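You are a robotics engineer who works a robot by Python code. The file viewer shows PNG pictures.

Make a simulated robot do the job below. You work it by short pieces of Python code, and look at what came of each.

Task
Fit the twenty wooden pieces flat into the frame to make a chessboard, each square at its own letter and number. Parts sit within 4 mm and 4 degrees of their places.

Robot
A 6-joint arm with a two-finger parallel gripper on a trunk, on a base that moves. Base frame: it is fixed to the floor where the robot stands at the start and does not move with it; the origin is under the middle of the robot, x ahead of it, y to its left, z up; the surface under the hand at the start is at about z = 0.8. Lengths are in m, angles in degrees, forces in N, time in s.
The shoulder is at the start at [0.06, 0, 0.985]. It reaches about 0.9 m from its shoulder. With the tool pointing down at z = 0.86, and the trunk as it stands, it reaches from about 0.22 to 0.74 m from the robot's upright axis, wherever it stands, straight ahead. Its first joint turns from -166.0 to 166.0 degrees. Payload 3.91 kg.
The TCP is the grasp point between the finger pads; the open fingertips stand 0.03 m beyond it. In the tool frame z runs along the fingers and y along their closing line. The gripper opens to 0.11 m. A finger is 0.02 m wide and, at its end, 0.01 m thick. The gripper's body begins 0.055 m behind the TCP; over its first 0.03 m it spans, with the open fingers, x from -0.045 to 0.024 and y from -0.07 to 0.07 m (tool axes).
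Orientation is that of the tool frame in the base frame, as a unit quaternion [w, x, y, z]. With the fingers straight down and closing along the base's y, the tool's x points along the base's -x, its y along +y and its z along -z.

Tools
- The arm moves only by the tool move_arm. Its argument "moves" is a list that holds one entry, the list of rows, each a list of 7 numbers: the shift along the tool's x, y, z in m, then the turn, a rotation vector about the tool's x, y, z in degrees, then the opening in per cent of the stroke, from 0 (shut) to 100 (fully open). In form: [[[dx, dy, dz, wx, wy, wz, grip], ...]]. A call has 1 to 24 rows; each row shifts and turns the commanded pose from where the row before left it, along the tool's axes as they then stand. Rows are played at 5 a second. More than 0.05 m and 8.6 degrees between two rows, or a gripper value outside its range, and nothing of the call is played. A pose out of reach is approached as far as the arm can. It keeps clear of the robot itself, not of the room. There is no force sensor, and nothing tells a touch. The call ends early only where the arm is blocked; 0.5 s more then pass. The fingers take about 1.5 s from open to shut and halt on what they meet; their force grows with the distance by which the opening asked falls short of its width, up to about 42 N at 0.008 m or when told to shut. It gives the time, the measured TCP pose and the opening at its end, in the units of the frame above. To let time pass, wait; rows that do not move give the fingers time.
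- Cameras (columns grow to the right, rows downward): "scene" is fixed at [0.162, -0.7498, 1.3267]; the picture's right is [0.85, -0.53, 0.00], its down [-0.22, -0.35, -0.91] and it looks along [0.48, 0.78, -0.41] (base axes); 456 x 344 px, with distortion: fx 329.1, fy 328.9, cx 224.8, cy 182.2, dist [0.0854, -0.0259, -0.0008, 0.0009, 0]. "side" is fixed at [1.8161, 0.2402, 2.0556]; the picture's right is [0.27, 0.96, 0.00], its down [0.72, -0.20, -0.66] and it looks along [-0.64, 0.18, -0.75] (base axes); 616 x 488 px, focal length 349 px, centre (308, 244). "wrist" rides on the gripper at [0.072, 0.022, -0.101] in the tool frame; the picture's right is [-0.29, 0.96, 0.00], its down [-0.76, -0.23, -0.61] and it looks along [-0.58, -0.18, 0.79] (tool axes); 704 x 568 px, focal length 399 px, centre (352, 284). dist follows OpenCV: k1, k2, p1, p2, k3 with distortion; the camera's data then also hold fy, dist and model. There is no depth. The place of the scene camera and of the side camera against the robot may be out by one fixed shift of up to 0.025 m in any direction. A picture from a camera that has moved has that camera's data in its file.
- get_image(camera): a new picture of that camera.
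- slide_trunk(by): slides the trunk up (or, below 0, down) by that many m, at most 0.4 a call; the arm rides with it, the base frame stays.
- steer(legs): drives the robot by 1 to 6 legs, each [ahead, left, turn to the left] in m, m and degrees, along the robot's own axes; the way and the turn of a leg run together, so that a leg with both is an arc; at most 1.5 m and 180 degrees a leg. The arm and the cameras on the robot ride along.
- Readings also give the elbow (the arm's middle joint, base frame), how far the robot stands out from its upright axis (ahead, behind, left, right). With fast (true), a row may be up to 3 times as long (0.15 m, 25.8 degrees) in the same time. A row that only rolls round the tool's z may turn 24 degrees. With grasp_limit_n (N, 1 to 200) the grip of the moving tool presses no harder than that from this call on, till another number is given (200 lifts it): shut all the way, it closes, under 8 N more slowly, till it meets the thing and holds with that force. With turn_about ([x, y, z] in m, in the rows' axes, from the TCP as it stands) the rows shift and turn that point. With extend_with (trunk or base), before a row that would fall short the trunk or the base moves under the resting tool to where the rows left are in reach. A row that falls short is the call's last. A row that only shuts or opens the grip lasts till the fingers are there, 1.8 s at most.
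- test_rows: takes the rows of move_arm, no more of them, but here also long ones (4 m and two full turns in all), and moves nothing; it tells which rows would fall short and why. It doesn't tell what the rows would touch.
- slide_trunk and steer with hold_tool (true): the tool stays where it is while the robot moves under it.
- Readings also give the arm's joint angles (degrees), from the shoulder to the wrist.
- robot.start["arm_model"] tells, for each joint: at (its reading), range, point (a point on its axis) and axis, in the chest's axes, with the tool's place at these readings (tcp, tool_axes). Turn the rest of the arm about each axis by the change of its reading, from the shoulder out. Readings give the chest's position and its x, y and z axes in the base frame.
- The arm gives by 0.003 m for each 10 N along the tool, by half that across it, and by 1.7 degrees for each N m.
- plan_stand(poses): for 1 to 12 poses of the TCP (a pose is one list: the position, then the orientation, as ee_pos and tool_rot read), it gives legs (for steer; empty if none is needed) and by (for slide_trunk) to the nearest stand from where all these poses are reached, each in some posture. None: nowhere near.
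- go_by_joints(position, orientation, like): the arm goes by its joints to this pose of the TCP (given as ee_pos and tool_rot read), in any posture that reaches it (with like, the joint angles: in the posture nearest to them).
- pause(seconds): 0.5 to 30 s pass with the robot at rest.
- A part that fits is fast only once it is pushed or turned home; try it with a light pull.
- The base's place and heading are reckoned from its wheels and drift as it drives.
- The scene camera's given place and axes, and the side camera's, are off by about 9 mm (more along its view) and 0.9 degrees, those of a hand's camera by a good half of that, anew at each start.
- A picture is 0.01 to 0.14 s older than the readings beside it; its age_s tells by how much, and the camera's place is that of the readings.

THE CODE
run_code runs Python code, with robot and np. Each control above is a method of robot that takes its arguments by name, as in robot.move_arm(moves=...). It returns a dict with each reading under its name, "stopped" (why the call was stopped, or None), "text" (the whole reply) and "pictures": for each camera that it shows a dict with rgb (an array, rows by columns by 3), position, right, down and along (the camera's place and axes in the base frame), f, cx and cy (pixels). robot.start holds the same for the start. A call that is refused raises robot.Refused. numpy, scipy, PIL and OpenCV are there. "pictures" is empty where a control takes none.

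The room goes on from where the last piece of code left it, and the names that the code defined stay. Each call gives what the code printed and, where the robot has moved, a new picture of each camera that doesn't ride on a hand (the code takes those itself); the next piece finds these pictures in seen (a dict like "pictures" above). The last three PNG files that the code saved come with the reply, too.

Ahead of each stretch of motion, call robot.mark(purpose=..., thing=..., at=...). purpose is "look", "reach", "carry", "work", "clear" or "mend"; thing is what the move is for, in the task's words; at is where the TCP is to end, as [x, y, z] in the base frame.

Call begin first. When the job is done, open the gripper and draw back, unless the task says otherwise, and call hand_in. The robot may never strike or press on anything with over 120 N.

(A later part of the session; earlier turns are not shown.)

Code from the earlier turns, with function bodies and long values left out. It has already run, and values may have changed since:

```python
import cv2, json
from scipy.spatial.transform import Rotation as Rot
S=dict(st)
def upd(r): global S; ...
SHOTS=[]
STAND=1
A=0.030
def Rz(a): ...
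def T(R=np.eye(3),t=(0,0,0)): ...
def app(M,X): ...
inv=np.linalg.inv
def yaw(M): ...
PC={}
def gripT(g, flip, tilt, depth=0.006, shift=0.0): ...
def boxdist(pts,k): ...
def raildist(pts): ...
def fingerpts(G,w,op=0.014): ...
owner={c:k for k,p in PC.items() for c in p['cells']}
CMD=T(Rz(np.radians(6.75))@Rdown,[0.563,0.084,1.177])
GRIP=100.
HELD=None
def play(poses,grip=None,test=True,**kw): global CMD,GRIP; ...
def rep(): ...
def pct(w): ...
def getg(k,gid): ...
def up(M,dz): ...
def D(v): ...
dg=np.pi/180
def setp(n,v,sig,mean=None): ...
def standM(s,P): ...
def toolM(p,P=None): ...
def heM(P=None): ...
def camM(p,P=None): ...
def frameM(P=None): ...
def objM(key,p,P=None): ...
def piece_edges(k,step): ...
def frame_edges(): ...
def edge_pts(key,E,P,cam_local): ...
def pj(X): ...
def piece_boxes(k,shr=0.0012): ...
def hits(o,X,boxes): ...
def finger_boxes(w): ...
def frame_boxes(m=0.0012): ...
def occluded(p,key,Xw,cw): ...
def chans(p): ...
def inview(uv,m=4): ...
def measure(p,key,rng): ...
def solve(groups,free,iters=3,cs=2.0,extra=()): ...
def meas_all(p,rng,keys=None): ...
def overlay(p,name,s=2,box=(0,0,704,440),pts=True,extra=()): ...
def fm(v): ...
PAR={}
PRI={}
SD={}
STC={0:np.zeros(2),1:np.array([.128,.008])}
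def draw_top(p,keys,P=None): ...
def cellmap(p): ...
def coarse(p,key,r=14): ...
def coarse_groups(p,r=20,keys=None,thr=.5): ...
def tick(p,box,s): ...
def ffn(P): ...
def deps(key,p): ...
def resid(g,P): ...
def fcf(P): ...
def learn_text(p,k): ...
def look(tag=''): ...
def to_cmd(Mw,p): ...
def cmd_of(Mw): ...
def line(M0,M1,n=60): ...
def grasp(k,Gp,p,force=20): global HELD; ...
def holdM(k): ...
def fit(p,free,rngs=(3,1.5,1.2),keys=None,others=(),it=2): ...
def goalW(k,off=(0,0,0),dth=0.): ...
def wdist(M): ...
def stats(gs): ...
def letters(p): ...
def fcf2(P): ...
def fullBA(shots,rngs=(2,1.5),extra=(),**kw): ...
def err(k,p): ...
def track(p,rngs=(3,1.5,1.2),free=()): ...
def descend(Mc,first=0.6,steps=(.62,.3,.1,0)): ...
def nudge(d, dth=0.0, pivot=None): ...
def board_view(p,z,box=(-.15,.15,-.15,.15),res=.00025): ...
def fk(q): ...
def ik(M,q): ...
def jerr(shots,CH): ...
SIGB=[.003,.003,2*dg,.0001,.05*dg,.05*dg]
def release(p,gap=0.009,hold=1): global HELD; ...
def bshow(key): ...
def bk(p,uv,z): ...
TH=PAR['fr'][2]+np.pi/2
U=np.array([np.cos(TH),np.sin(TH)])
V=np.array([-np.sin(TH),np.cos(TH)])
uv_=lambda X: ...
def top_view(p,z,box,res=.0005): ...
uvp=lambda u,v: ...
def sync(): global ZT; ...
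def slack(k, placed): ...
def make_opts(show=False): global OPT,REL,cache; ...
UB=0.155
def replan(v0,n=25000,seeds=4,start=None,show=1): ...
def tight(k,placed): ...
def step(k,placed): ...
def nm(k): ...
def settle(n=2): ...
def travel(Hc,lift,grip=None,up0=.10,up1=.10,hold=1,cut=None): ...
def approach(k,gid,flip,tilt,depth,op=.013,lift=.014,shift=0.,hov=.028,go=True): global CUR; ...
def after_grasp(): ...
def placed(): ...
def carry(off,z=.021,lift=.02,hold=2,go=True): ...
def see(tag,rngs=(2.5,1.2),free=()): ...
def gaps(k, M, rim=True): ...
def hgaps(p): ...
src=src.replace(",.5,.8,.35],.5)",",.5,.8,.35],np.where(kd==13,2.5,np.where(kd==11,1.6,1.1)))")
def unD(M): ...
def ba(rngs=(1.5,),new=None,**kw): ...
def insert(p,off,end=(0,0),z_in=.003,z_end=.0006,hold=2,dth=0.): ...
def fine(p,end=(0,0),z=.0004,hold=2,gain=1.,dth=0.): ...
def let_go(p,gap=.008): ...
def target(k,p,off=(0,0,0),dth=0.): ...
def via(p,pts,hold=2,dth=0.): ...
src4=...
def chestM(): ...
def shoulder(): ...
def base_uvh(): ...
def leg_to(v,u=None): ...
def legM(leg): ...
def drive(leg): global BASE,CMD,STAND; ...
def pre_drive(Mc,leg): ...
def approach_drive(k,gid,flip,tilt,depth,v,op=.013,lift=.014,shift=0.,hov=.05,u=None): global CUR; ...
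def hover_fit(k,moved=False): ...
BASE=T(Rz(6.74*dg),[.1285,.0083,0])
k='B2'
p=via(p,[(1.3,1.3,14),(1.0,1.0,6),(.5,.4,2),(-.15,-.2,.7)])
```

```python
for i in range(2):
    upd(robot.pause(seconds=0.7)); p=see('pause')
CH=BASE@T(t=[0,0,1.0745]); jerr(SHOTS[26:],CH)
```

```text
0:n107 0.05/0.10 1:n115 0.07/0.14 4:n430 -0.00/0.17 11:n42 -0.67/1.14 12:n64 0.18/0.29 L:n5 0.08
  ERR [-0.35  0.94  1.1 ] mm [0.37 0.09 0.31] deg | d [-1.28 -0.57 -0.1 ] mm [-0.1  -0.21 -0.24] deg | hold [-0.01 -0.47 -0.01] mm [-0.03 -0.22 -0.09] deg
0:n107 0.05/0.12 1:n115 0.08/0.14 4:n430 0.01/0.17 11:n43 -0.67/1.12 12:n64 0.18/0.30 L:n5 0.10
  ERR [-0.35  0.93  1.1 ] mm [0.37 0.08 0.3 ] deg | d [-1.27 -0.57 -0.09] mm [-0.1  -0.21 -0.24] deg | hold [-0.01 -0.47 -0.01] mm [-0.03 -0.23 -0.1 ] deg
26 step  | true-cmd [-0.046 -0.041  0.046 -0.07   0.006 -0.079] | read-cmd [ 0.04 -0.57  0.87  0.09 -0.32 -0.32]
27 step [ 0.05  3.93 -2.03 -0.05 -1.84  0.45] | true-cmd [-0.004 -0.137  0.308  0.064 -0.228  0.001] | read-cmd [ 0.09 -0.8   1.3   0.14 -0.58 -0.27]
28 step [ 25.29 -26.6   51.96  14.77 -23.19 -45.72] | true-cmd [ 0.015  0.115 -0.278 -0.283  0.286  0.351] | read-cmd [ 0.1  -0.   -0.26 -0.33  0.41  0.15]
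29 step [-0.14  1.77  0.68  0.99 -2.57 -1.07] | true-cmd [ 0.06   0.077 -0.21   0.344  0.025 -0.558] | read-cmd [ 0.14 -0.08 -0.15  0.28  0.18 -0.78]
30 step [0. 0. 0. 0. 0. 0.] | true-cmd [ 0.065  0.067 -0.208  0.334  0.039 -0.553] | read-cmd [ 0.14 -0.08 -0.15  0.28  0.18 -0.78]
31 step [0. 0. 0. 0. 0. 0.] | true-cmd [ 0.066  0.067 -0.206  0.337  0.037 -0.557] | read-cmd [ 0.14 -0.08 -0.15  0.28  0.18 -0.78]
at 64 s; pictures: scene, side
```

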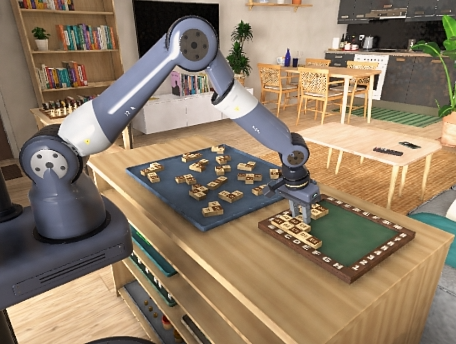

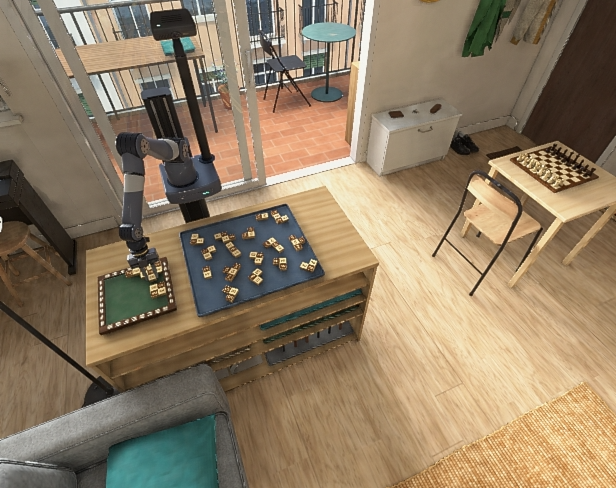

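```python
def fine(p,end=(0,0),z=.4,hold=2,gain=1.,yg=.0):
    e=err(HELD,p); Mc=nudge([gain*(end[0]*1e-3-e[0]),gain*(end[1]*1e-3-e[1]),z*1e-3-e[2]],-yg*e[5]); play([Mc]*(1+hold)); q=see('fine '+HELD); print('  ',hgaps(q)); return q
p=fine(p,(-.15,-.15),z=.7,yg=.3); jerr(SHOTS[31:],CH)
```

```text
0:n106 0.06/0.11 1:n119 0.08/0.12 4:n423 -0.00/0.15 11:n37 -0.59/1.06 12:n63 0.15/0.33 L:n4 0.07
  ERR [ 0.29 -0.16  0.37] mm [0.37 0.09 0.33] deg | d [-1.15 -0.98  0.21] mm [-0.13 -0.21 -0.34] deg | hold [-0.01 -0.46 -0.02] mm [-0.02 -0.22 -0.09] deg
   {'S:A1': 1.35, 'S:C1': 1.06, 'W:A1': 1.41}
31 step  | true-cmd [ 0.066  0.067 -0.206  0.337  0.037 -0.557] | read-cmd [ 0.14 -0.08 -0.15  0.28  0.18 -0.78]
32 step [ 0.07 -0.05  0.22  0.04 -0.16 -0.03] | true-cmd [ 0.118  0.127 -0.263  0.402  0.064 -0.762] | read-cmd [ 0.17 -0.02 -0.16  0.34  0.14 -0.95]
at 65 s; pictures: scene, side
```

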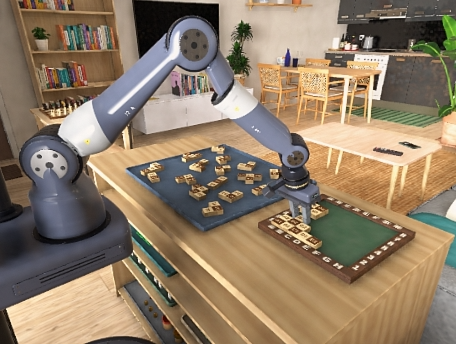

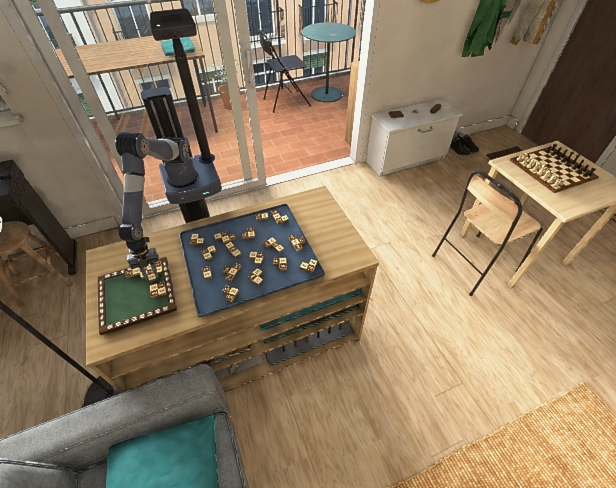

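```python
p=let_go(p)
gs=ba(new=SHOTS[29:],quiet=True)
def board_report():
    for q in PC.values():
        if q['state']=='board': print(bshow(q['key']),gaps(q['name'],inv(frameM())@objM(q['key'],None)))
board_report()
from scipy.optimize import linprog
def offsets(order,gmin=.5,grim=.15,cap=3.0,show=True):
    # mm offsets of the pieces still to come, so that the slots of the later ones are as wide as may be
    out={k:np.zeros(2) for k in order}; pos={k:i for i,k in enumerate(order)}; n=len(order); win={}
    for ax in(0,1):
        A_=[];b_=[]; N=5*n   # offset, |offset|, gap low side, gap high side, window
        def row(d,b):
            r=np.zeros(N)
            for i,v in d: r[i]+=v
            A_.append(r);b_.append(b)
        c=np.zeros(N); bounds=[(-1.3,1.3)]*n+[(0,None)]*n+[(None,5)]*(2*n)+[(None,cap)]*n
        for k,i in pos.items():
            row([(i,1),(n+i,-1)],0); row([(i,-1),(n+i,-1)],0); c[n+i]=.05; have=[0,0]
            for sidx,s in enumerate((-1,1)):
                for cl in PC[k]['cells']:
                    nb=list(cl); nb[ax]+=s; nb=tuple(nb); j=owner.get(nb)
                    if j==k or (j in pos and pos[j]>i): continue
                    if j is None: g0=PAR['fg'][0]*1e3-119.5; d=[(i,s)]; lo=grim
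                    elif j in pos: g0=1.; d=[(i,s),(pos[j],-s)]; lo=gmin
                    else:
                        v=PAR[PC[j]['key']]; r_=(np.array(nb)+.5)*A-PC[j]['cen']; sh=(v[ax]+v[2]*(r_[0] if ax else -r_[1]))*1e3
                        g0=1.+s*sh-abs(v[2])*14; d=[(i,s)]; lo=gmin*.6
                    row(d,g0-lo); row(d+[((2+sidx)*n+i,1)],g0); have[sidx]=1
            if all(have): row([(4*n+i,1),(2*n+i,-1),(3*n+i,-1)],0); c[4*n+i]=-1; win[(k,ax)]=4*n+i
        # a fair share first: raise the narrowest slot, then the sum
        A2=np.c_[np.array(A_),np.zeros(len(A_))]; ex=[]
        for (k,a),i in win.items():
            if a==ax and 'r' not in slack(k,set(PC)-set(order[pos[k]:]))[2*ax:2*ax+2]: r=np.zeros(N+1); r[i]=-1; r[N]=1; ex.append(r)
        r=linprog(np.r_[c,-6],np.vstack([A2]+ex),np.r_[b_,np.zeros(len(ex))],bounds=bounds+[(None,cap)])
        if r.x is None: print('infeasible',ax); continue
        for k,i in pos.items(): out[k][ax]=r.x[i]
        for kk in list(win):
            if kk[1]==ax: win[kk]=round(float(r.x[win[kk]]),1)
    if show: print(' | '.join('%s %s w%s'%(k,out[k].round(2).tolist(),[win.get((k,0)),win.get((k,1))]) for k in order))
    return out
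make_opts(); ORDER=replan(0.0,n=15000,seeds=4); OFF=offsets(ORDER)
```

```text
0:n130 0.04/0.09 1:n119 0.08/0.13 4:n431 -0.01/0.17 11:n26 -0.71/1.12 12:n55 0.21/0.31 L:n4 0.10
  d [-1.31 -0.58 -0.02] mm [-0.13 -0.16 -0.33] deg
bB233 x 0.32 y -0.06 th 0.30 z 0.02 tilt -0.00 0.00 {'S:A1': 1.36, 'S:C1': 1.05, 'W:A1': 1.46}
bA125 x -0.30 y -0.54 th -0.13 z -0.06 tilt -0.00 0.01 {'E:B2': 1.47, 'E:C1': 0.93, 'N:B2': 1.34, 'S:rim': 0.08, 'W:rim': 0.33}
bC119 x -0.32 y -0.39 th -0.38 z -0.04 tilt -0.02 0.04 {'N:B2': 1.04, 'S:rim': 0.01, 'W:A1': 0.93}
bB233 x 0.26 y -0.08 th 0.28 z 0.02 tilt -0.00 -0.00 {'S:A1': 1.35, 'S:C1': 1.05, 'W:A1': 1.47}
bA513 x -0.35 y 0.12 th -0.14 z -0.02 tilt 0.01 -0.00 {'W:rim': 0.28}
[60.05, 60.05, 60.05, 60.05]
C3 NS@3 30 0 16 0.0 0.0 -48 68 DROP  ['p', None, 'p', None]
F1 NS@6 60 0 0 0.0 0.0 -41 53   ['p', None, 'r', None]
D5 EW@4 30 1 0 0.0 0.0 40 -30   ['p', None, 'p', None]
G8 EW@7 30 1 0 0.08 -0.2 116 -16   [None, 'r', None, 'r']
A3 EW@4 30 1 0 -0.2 -0.2 18 -1   ['r', 'p', 'p', 'p']
F6 EW@6 60 1 20 0.4 -0.1 50 -27   ['p', None, None, 'p']
B4 NS@3 60 1 0 -0.1 -0.1 59 -106 DROP  ['p', 'p', 'p', 'p']
H5 EW@5 30 0 0 -0.1 -0.1 6 151   ['p', 'r', None, 'p']
A7 EW@7 30 1 0 -0.1 -0.1 -72 -9   ['r', None, 'p', 'r']
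G5 EW@4 60 1 0 0.12 -0.04 33 -33   ['p', 'r', None, 'p']
D7 NS@4 60 1 16 0.14 -0.24 66 -100   ['p', 'p', None, 'r']
E7 NS@5 60 0 0 -0.24 -0.24 -71 81 DROP  ['p', 'p', 'p', 'p']
B7 NS@3 60 0 0 -0.24 -0.24 -50 87 DROP  ['p', 'p', 'p', 'p']
H2 EW@2.5 30 1 0 -0.24 -0.24 -21 -19   [None, 'r', None, 'p']
G1 NS@7 60 0 0 -0.24 -0.24 -42 72   ['p', 'r', 'r', 'p']
F3 NS@6 60 1 0 -0.24 -0.24 56 -102 DROP  ['p', 'p', 'p', 'p']

C3 [-0.32, -0.06] w[None, None] | F1 [-0.82, -0.54] w[None, None] | D5 [0.06, 0.04] w[None, None] | G8 [0.54, 0.54] w[None, None] | A3 [-0.35, -0.0] w[1.8, 2.6] | F6 [0.54, 0.3] w[None, None] | B4 [-0.0, -0.0] w[2.4, 2.1] | H5 [0.04, 0.3] w[1.1, None] | A7 [-0.46, 0.54] w[None, 1.5] | G5 [0.54, 0.8] w[1.1, None] | D7 [0.13, 0.54] w[3.0, None] | E7 [0.13, -0.0] w[2.4, 2.2] | B7 [-0.0, -0.0] w[2.4, 2.4] | H2 [0.54, 1.3] w[None, None] | G1 [-0.0, -0.54] w[2.5, 3.0] | F3 [-0.0, -0.0] w[2.5, 2.8]
at 66 s; pictures: scene, side
```

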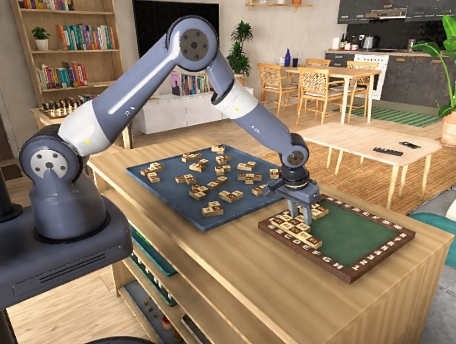

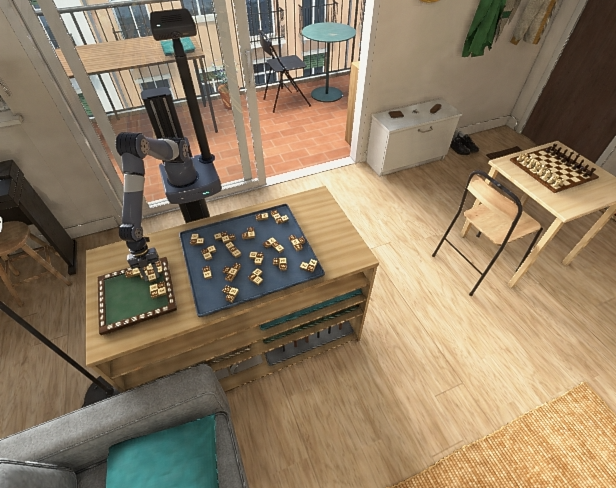

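```python
p=approach('C3','NS@3',0,16,0.0075,lift=.016)
overlay(p,'z1.png')
```

```text
finger room: rail 0.0372 pieces [(0.0145, 'B4'), (0.0694, 'D7')]
place wrist 0.575 pick wrist 0.678
rows 14 max wrist 0.677 lowest tip 0.845 j7 -48
t 69.5 ee [0.9183, 0.1398, 0.8748] ee-cmd mm [-1.9 -2.7  0.6] rot [-0.06  0.16  0.26] grip 0.0433 j [0.7, 79.8, 0.0, 21.6, 12.7, 68.5, -52.1] chest [0.1533, 0.0174, 1.0746]
0:n94 -0.08/0.15 1:n113 -0.14/0.32 2:n58 0.02/0.19 3:n102 -0.01/0.16
0:n94 -0.09/0.16 1:n113 -0.08/0.18 2:n58 0.04/0.18 3:n102 -0.02/0.33
text 118 d [ 0.86 -0.41 -0.28] mm [-0.04  0.29  0.14] deg piece moved [ 0.11  0.34 -0.16]
at 70 s; pictures: scene, side, z1.png
```

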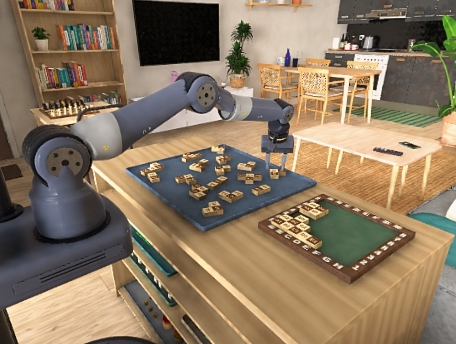

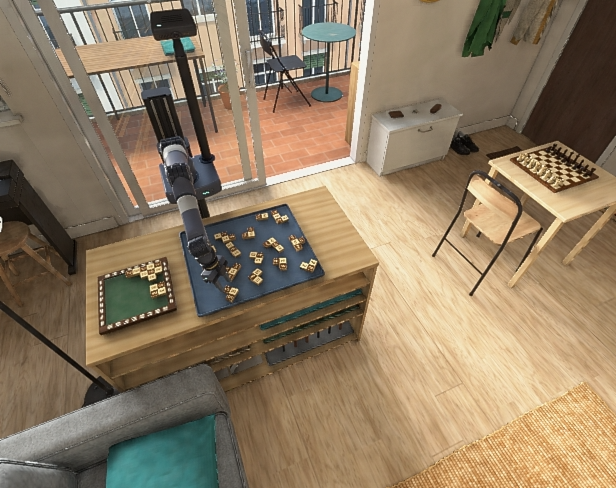

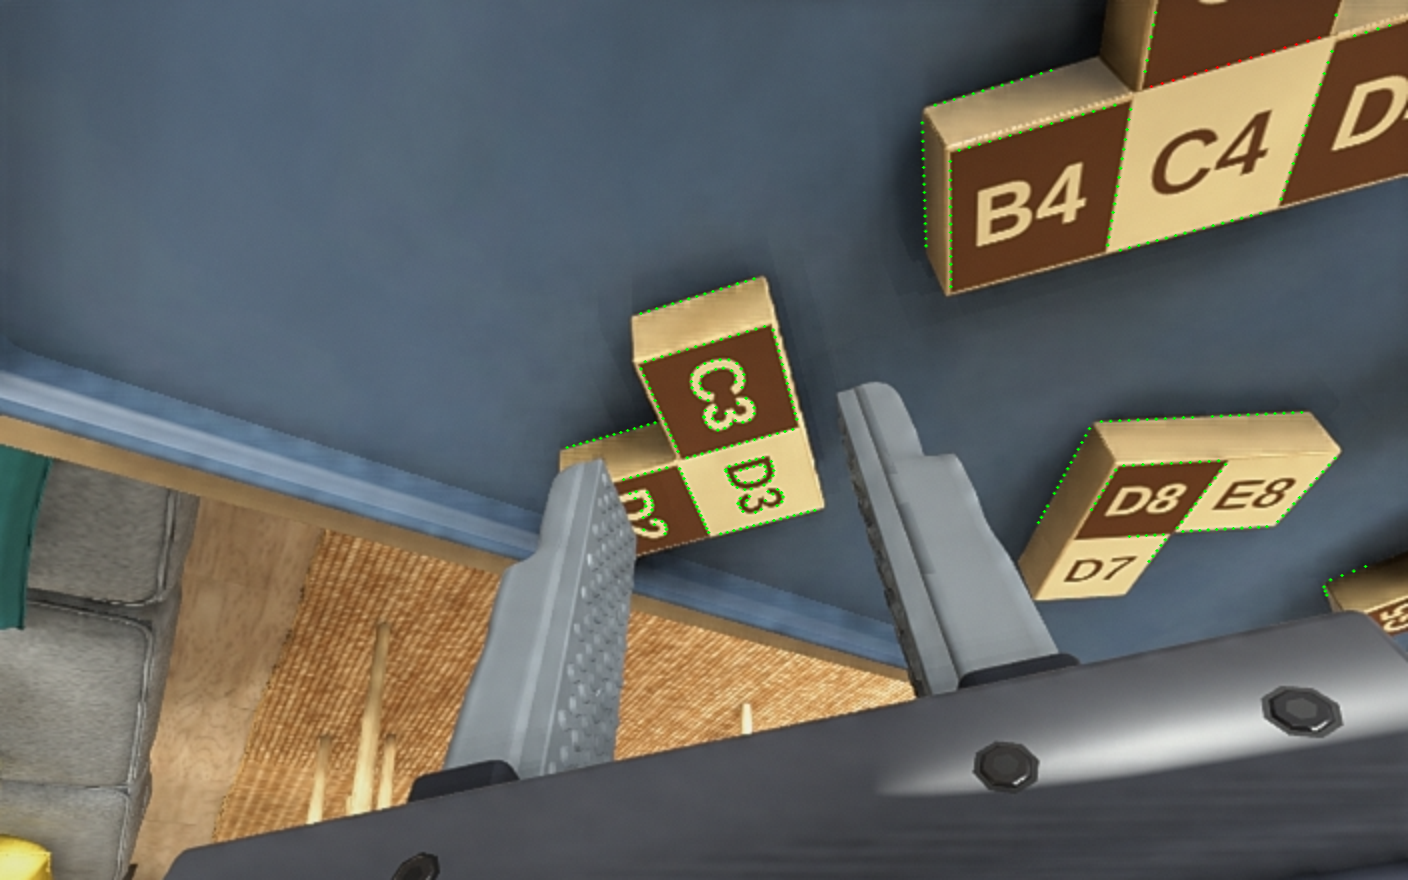

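```python
k='C3'; grasp(k,CUR['Gp'],p); p=after_grasp()
assert abs(S['grip_width']-CUR['g']['w']+.002)<.003
p=carry((0.0015,0.0015),z=.021)
def tipz(p):
    w=p['grip']/2; X=app(inv(frameM())@toolM(p),[[x,y,.03] for x in(-.01,.01) for y in(-w,w,-w-.01,w+.01)]); return round(X[:,2].min()*1e3,2)
print(hgaps(p),'lowest tip over the tops',tipz(p)); overlay(p,'z1.png')
```

```text
correction in tool axes [ 6.37  0.56 27.32] mm [ 0.09 -0.29  0.02] deg
0:n90 -0.06/0.12 1:n85 -0.04/0.22 2:n51 0.18/0.26 3:n66 -0.19/0.34 4:n96 -0.03/0.16
grip 0.0285 hold [-0.8  -0.09 -0.17] mm [-0.16 -0.2  -0.48] deg d [ 0.37 -0.68 -0.84] mm [-0.03  0.12  0.07] deg
rows 23 max wrist 0.677 lowest tip 0.844 j7 68
t 77.6 ee [0.7779, -0.1786, 0.8745] ee-cmd mm [ 0.8 -1.1  1.3] rot [-0.01  0.13  0.28] grip 0.0285 j [21.6, 61.7, 0.0, 59.9, -18.2, 53.7, 78.2] chest [0.1528, 0.0163, 1.0748]
0:n151 -0.01/0.12 1:n114 -0.04/0.19 4:n559 -0.01/0.18 11:n60 -0.53/0.78 12:n49 0.50/0.74
  ERR [ 1.73  1.89 21.15] mm [-0.28  0.24 -0.03] deg | d [-0.29  0.47 -0.16] mm [ 0.16  0.08 -0.03] deg | hold [-0.77 -0.1  -0.24] mm [-0.27 -0.03 -0.49] deg
{'S:B2': 2.72, 'S:C1': 3.12, 'W:B2': 2.28} lowest tip over the tops 14.03
at 78 s; pictures: scene, side, z1.png
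```

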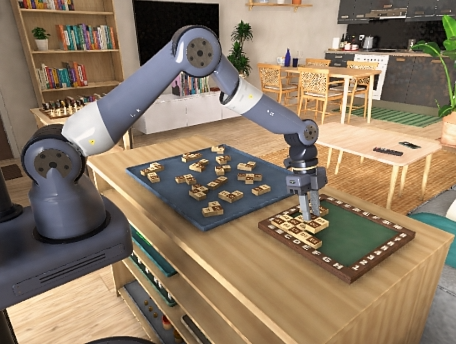

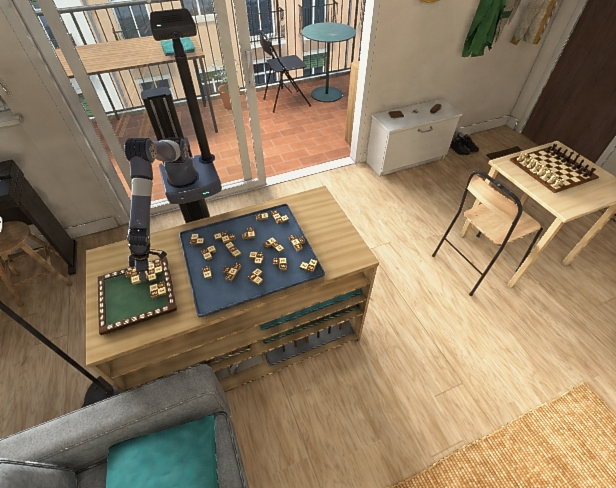

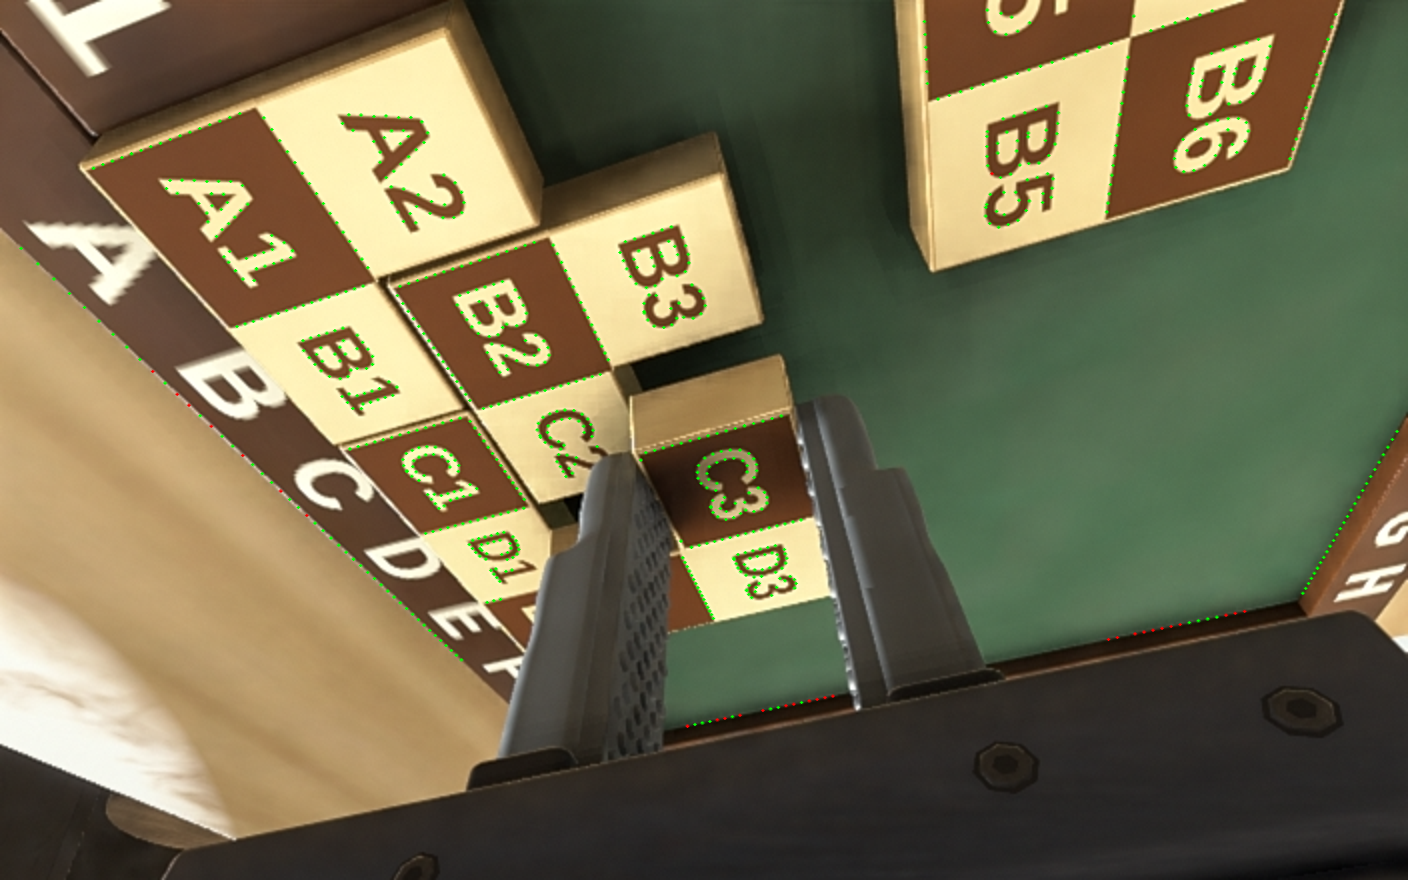

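```python
p=via(p,[(1.3,1.3,16.5),(.9,.9,12),(.1,.1,9),(-.25,-.1,8.2)],hold=1); print(tipz(p))
```

```text
0:n159 0.05/0.16 1:n101 -0.01/0.18 4:n536 0.06/0.21 10:n5 0.34/0.51 11:n14 0.01/0.07 12:n41 0.61/0.91
  ERR [-0.31 -0.19  7.81] mm [ 0.02 -0.07 -0.04] deg | d [-0.11  0.38  0.24] mm [ 0.13  0.01 -0.  ] deg | hold [-0.79 -0.11 -0.23] mm [-0.29 -0.03 -0.5 ] deg
   {'S:B2': 0.73, 'S:C1': 1.11, 'W:B2': 0.3}
0.44
at 79 s; pictures: scene, side
```

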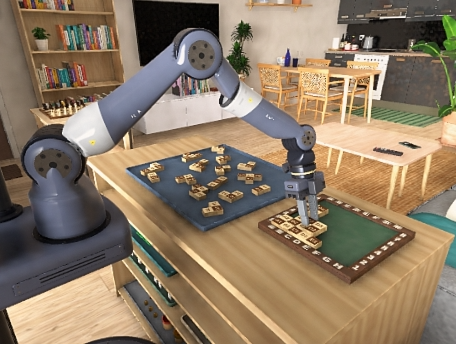

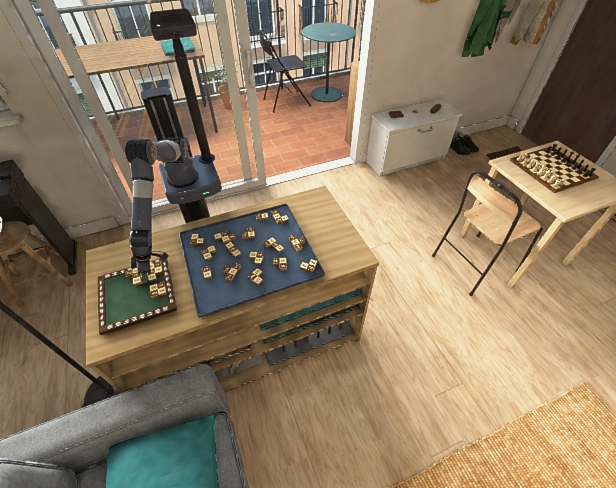

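```python
def let_go(p,gap=.008,rise=0.):
    global HELD
    k=HELD; e=err(k,p)
    robot.mark(purpose='clear',thing=nm(k),at=up(CMD,.04)[:3,3].tolist())
    M=up(CMD,rise); g=pct(S['grip_width']+0.001+gap)
    play([M]*(3 if rise else 2),[GRIP,g,g] if rise else g)
    key='b'+k+str(len(SHOTS)); setp(key,[e[0],e[1],e[5],0,0,0],SIGB); PC[k]['key']=key; PC[k]['state']='board'; HELD=None
    drop=e[2]>.003
    if drop: PRI[key][1][3:]=[.002,2*dg,2*dg]
    q=see('released '+k,(5,3,1.5,1.2) if drop else (3,1.5,1.2),free=[key]); print(bshow(key),gaps(k,inv(frameM())@objM(key,None)))
    if drop and abs(PAR[key][3])<.0005 and np.abs(PAR[key][4:]).max()<.6*dg:
        PRI[key][1][3:]=SIGB[3:]; PAR[key][3:]=0; track(q,(1.2,),[key]); print('flat:',bshow(key))
    return q
p=let_go(p,.006,rise=.0005); overlay(p,'z1.png')
```

```text
0:n140 0.03/0.11 1:n116 0.01/0.17 4:n464 0.02/0.20 10:n4 0.39/0.57 11:n14 0.77/1.13 12:n41 0.58/0.86
  d [-0.49  0.09 -0.36] mm [ 0.26  0.07 -0.01] deg
bC338 x 0.22 y 0.21 th 0.54 z 0.01 tilt -0.35 0.07 {'S:B2': 0.85, 'S:C1': 1.39, 'W:B2': 0.88}
flat: bC338 x 0.20 y 0.22 th 0.57 z -0.01 tilt -0.01 0.01
at 80 s; pictures: scene, side, z1.png
```

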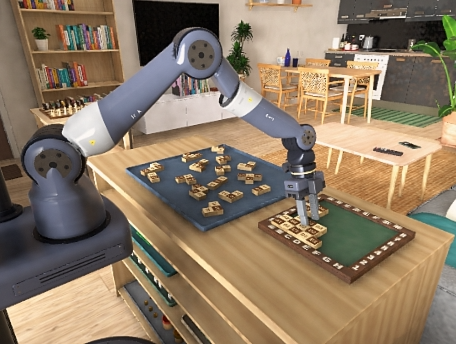

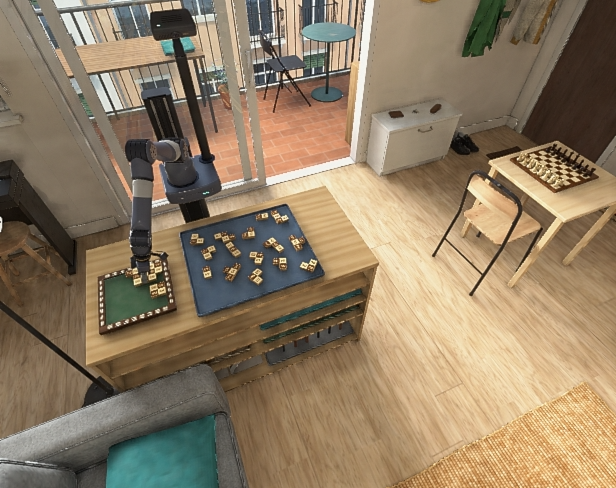

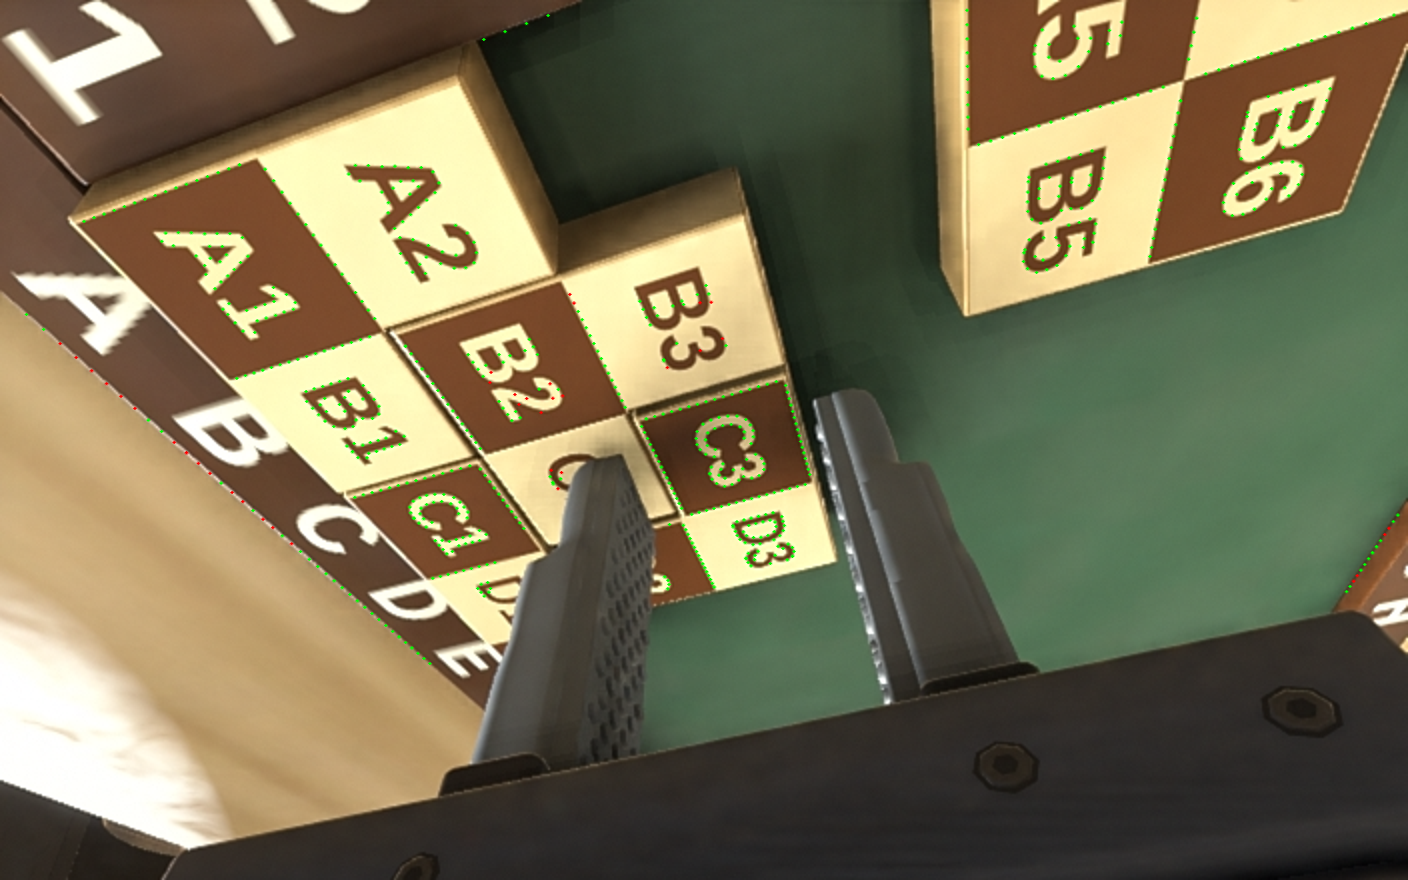

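```python
def recheck(p,thr=.00016,verbose=True,fresh=()):
    moved=list(fresh); d='d%d'%p['id']
    for rnd in range(2):
        new=False
        for k,q in PC.items():
            key=q['key']
            if q['state']!='board' or key in moved or key not in p['keys']: continue
            old=PAR[key].copy(); osd=SD.get(key); pri=PRI[key]; PRI[key]=(old.copy(),np.array([.0015,.0015,1.5*dg]+SIGB[3:])); g=None
            for rng in(5,3,1.5):
                g=measure(p,key,rng)
                if not g or len(g['E'])<25: g=None; break
                solve([g],[key],2)
            v=PAR[key].copy(); sd=SD.get(key); good=g is not None and np.median(np.abs(resid(g,PAR)))<.3 and len(g['E'])>.6*g['n0']
            PAR[key]=old; PRI[key]=pri; SD[key]=osd
            if not good: continue
            X=edge_pts(key,g['E'],PAR,None)[:,:2]; dv=v-old; mv=np.sqrt(np.mean((dv[0]-dv[2]*X[:,1])**2+(dv[1]+dv[2]*X[:,0])**2))
            dist=np.linalg.norm(camM(p)[:3,3]-objM(key,p)[:3,3])
            if mv>thr*max(1,dist/.13)**1.5+2*np.hypot(*sd[:2]):
                nk='b'+k+'_%d'%p['id']; setp(nk,v,[.001,.001,1*dg]+SIGB[3:],mean=np.r_[old[:3],0,0,0]); q['key']=nk; p['keys']=[nk if x==key else x for x in p['keys']]; moved.append(nk); new=True
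                if verbose: print('moved',k,'by %.2f mm:'%(mv*1e3),bshow(key),'->',bshow(nk))
        if not new: break
        track(p,(1.5,1.2),moved)
    return moved
recheck(p,fresh=[PC['C3']['key']])
gs=ba(new=SHOTS[34:],quiet=True); board_report(); print(stats(p['g']))
```

```text
moved B2 by 1.07 mm: bB233 x 0.26 y -0.08 th 0.28 z 0.02 tilt -0.00 -0.00 -> bB2_38 x -0.81 y -0.12 th 0.71 z 0.03 tilt 0.00 -0.00
bA125 x -0.31 y -0.58 th -0.11 z -0.03 tilt -0.00 0.01 {'E:B2': 0.4, 'E:C1': 0.95, 'N:B2': 1.07, 'S:rim': 0.07, 'W:rim': 0.35}
bC119 x -0.31 y -0.40 th -0.37 z -0.02 tilt -0.04 0.02 {'N:B2': 0.99, 'N:C3': 1.41, 'S:rim': 0.02, 'W:A1': 0.96}
bB2_38 x -0.80 y -0.21 th 0.73 z -0.00 tilt 0.01 -0.00 {'E:C3': 2.04, 'N:C3': 0.85, 'S:A1': 1.07, 'S:C1': 0.98, 'W:A1': 0.4}
bC338 x 0.19 y 0.15 th 0.60 z -0.01 tilt -0.01 0.01 {'S:B2': 0.84, 'S:C1': 1.42, 'W:B2': 2.04}
bA513 x -0.38 y 0.04 th -0.16 z -0.03 tilt 0.02 0.00 {'W:rim': 0.25}
0:n156 0.04/0.11 1:n132 0.02/0.14 4:n518 0.02/0.17 10:n4 0.49/0.73 11:n14 0.43/0.63 12:n41 0.43/0.64
at 80 s; pictures: none, as the robot has not moved
```

```python
ORDER=[x for x in ORDER if PC[x]['state']=='tray']; OFF=offsets(ORDER)
def pick(k,p,Gp=None):
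    grasp(k,CUR['Gp'] if Gp is None else Gp,p); q=after_grasp()
    assert abs(S['grip_width']-CUR['g']['w']+.0015)<.002,'width'
    assert np.abs(PAR[PC[k]['key']][:3]).max()<.002,'hold'
    return q
p=approach('F1','NS@6',0,0,0.006,lift=.008)
overlay(p,'z1.png')
```

```text
F1 [-0.15, -0.56] w[None, None] | D5 [0.05, -0.0] w[None, None] | G8 [0.56, 0.56] w[None, None] | A3 [-0.53, -0.0] w[0.5, 2.6] | F6 [0.56, 0.29] w[None, None] | B4 [-0.0, -0.0] w[2.4, 1.6] | H5 [0.06, 0.29] w[1.1, None] | A7 [-0.44, 0.56] w[None, 1.6] | G5 [0.56, 0.79] w[1.1, None] | D7 [0.13, 0.56] w[3.0, None] | E7 [0.13, -0.0] w[2.4, 2.3] | B7 [-0.0, -0.0] w[2.4, 2.5] | H2 [0.56, 1.29] w[None, None] | G1 [-0.0, -0.56] w[1.9, 3.0] | F3 [-0.0, -0.0] w[2.5, 2.9]
finger room: rail 0.1336 pieces [(0.0124, 'D7'), (0.0206, 'A7')]
place wrist 0.609 pick wrist 0.648
rows 24 max wrist 0.647 lowest tip 0.844 j7 -41
t 85.4 ee [0.7917, 0.3098, 0.8746] ee-cmd mm [-2.5 -1.7  0.4] rot [-0.12  0.19  0.05] grip 0.0736 j [-19.5, 72.1, 0.0, 36.3, 0.0, 71.8, -41.3] chest [0.1535, 0.0184, 1.0745]
0:n86 0.02/0.26 1:n148 -0.02/0.22 2:n119 -0.03/0.36 3:n110 -0.01/0.16
0:n86 0.04/0.25 1:n148 -0.04/0.22 2:n116 -0.03/0.37 3:n110 -0.03/0.16
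text 141 d [-0.48 -1.    0.05] mm [-0.23  0.13  0.2 ] deg piece moved [-0.   -0.04 -0.03]
at 85 s; pictures: scene, side, z1.png
```

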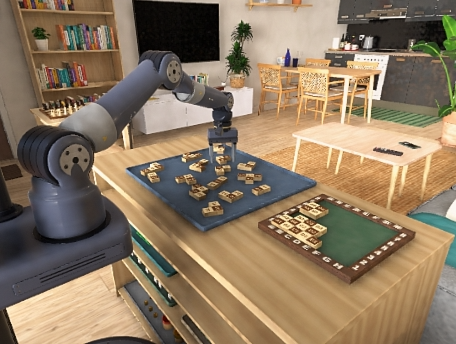

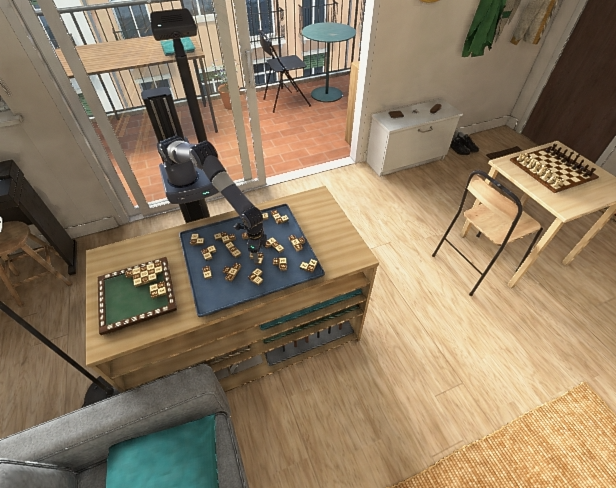

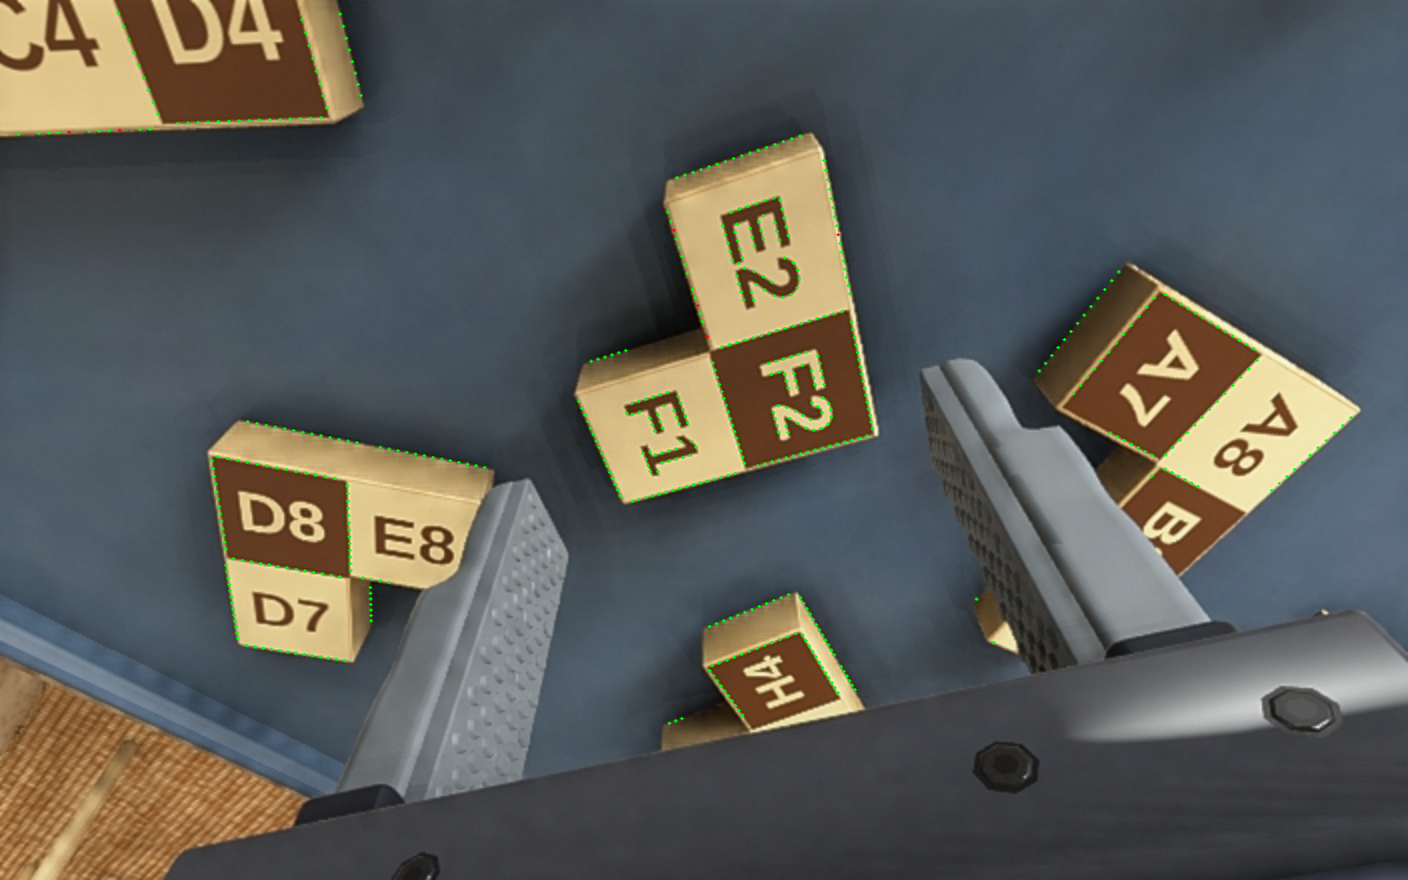

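```python
k='F1'; p=pick(k,p)
p=carry((0.0018,0.0016),z=.020); recheck(p); print(hgaps(p),tipz(p))
assert min(hgaps(p).values())>0.3
p=via(p,[(1.7,1.5,14),(1.4,1.3,6),(.6,.5,2),(-.4,-.5,.7)],hold=1); recheck(p); print(tipz(p))
overlay(p,'z1.png')
```

```text
correction in tool axes [ 0.46  0.86 27.96] mm [ 0.23 -0.13 -0.17] deg
0:n91 -0.04/0.27 1:n84 0.03/0.18 2:n97 -0.06/0.32 3:n77 -0.09/0.19 4:n141 -0.00/0.14
grip 0.0588 hold [ 0.4  -0.01  0.35] mm [ 0.24  0.33 -0.25] deg d [-0.04  0.29 -0.3 ] mm [ 0.03 -0.01 -0.13] deg
rows 25 max wrist 0.646 lowest tip 0.842 j7 53
t 94.1 ee [0.7442, -0.2827, 0.8742] ee-cmd mm [ 0.8 -3.8  2.6] rot [0.1  0.03 0.26] grip 0.0588 j [36.5, 66.4, 0.0, 48.5, -0.3, 65.1, 53.5] chest [0.153, 0.0167, 1.0743]
0:n72 0.02/0.15 1:n81 -0.03/0.10 4:n271 -0.00/0.16 11:n43 -0.45/0.70 12:n34 0.05/0.25
  ERR [ 3.39  2.43 20.72] mm [-0.24 -0.21 -0.06] deg | d [-1.48  0.89 -1.06] mm [0.12 0.06 0.  ] deg | hold [ 0.55 -0.03  0.01] mm [ 0.12  0.06 -0.31] deg
{'S:C1': 3.92, 'S:rim': 3.06, 'W:C1': 4.64, 'W:C3': 3.91} 14.49
0:n77 0.10/0.27 1:n71 -0.04/0.13 4:n278 -0.02/0.16 11:n36 -0.20/0.35 12:n32 0.20/0.30
  ERR [-0.78 -0.73  0.44] mm [ 0.09  0.06 -0.29] deg | d [-1.1   0.57 -0.78] mm [0.03 0.13 0.26] deg | hold [ 0.55 -0.02  0.  ] mm [ 0.12  0.05 -0.31] deg
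   {'S:C1': 0.97, 'S:rim': -0.11, 'W:C1': 0.4, 'W:C3': -0.38}
moved C3 by 0.45 mm: bC338 x 0.19 y 0.15 th 0.60 z -0.01 tilt -0.01 0.01 -> bC3_42 x -0.02 y 0.24 th -0.16 z 0.09 tilt -0.01 -0.00
-5.86
at 95 s; pictures: scene, side, z1.png
```

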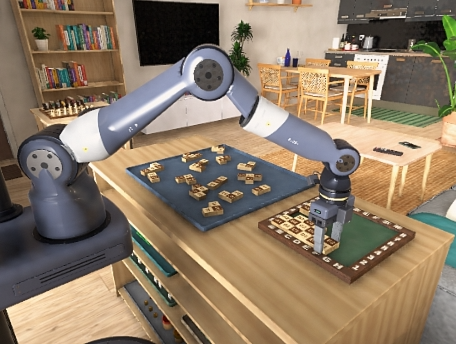

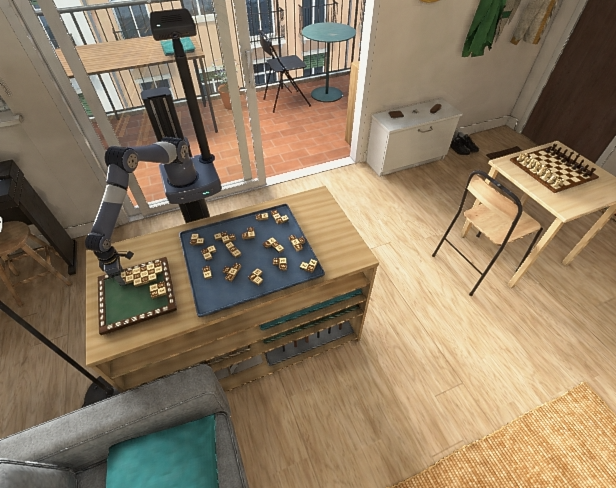

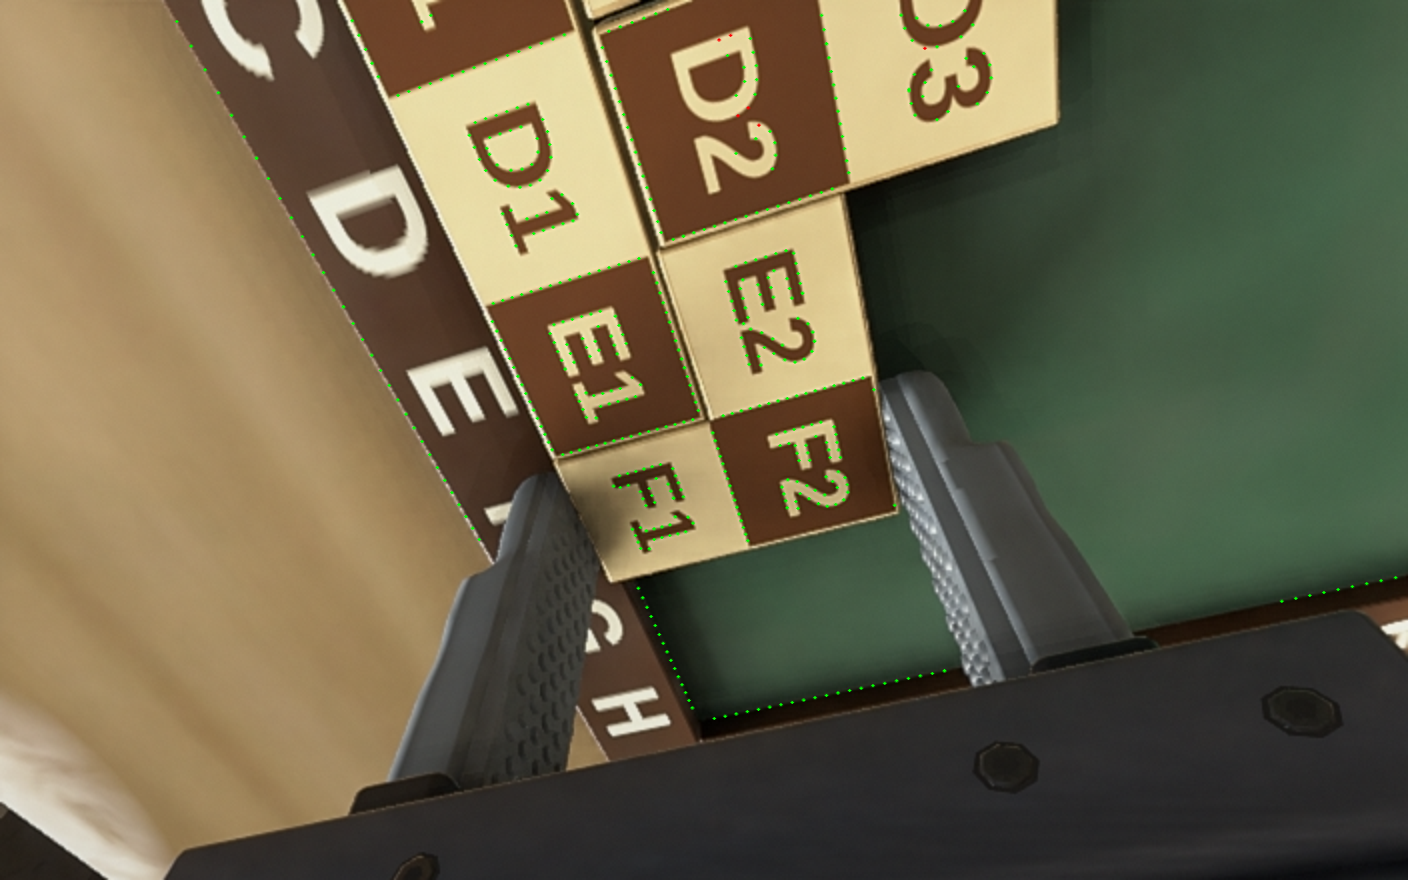

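```python
src=src.replace("for x in np.linspace(-.01,.01,5) for y in np.linspace(-.01,.01,5)])","for x in np.linspace(-.008,.008,5) for y in np.linspace(-.009,.009,5)])")
src=src.replace("j=1+stt[1:,4].argmax(); m=lab==j","cw=np.bincount(lab[25:-25,25:-25].ravel(),minlength=n); j=1+cw[1:].argmax(); m=lab==j")
src=src.replace("lo,hi=np.percentile(im,[25,96])","lo,hi=np.percentile(im[8:-8,12:-12],[20,94])")
src=src.replace("def unD(M): return np.r_[M[:3,3],cv2.Rodrigues(M[:3,:3].copy())[0].ravel()]","def unD(M): return np.r_[M[:3,3],Rot.from_matrix(M[:3,:3]).as_rotvec()]"); exec(src)
p=let_go(p); recheck(p,fresh=[PC['F1']['key']])
g=measure(p,PC['C3']['key'],3); r=resid(g,PAR); E=g['E']; cell=np.floor(E[:,:2]+PC['C3']['cen']/A).astype(int)
print(len(PC['C3']['text']),g['n0'],len(r))
for c in PC['C3']['cells']:
    for kd in (0,1,4):
        m=(cell==c).all(1)&(E[:,4]==kd)
        if m.sum(): print(c,kd,m.sum(),np.abs(r[m]).mean().round(2))
overlay(p,'z1.png')
```

```text
0:n77 0.01/0.13 1:n110 0.03/0.16 4:n288 -0.02/0.19 11:n31 -0.46/0.68 12:n35 0.32/0.47 L:n3 0.29
  d [-0.45  0.27 -0.23] mm [ 0.06 -0.02  0.18] deg
bF143 x -0.75 y -0.76 th -0.25 z -0.00 tilt -0.00 0.00 {'S:C1': 0.9, 'S:rim': -0.15, 'W:C1': 0.44, 'W:C3': 0.38}
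118 103 103
(3, 2) 0 13 0.08
(3, 2) 4 31 0.26
(3, 1) 1 23 0.19
(3, 1) 4 20 0.55
at 96 s; pictures: scene, side, z1.png
```

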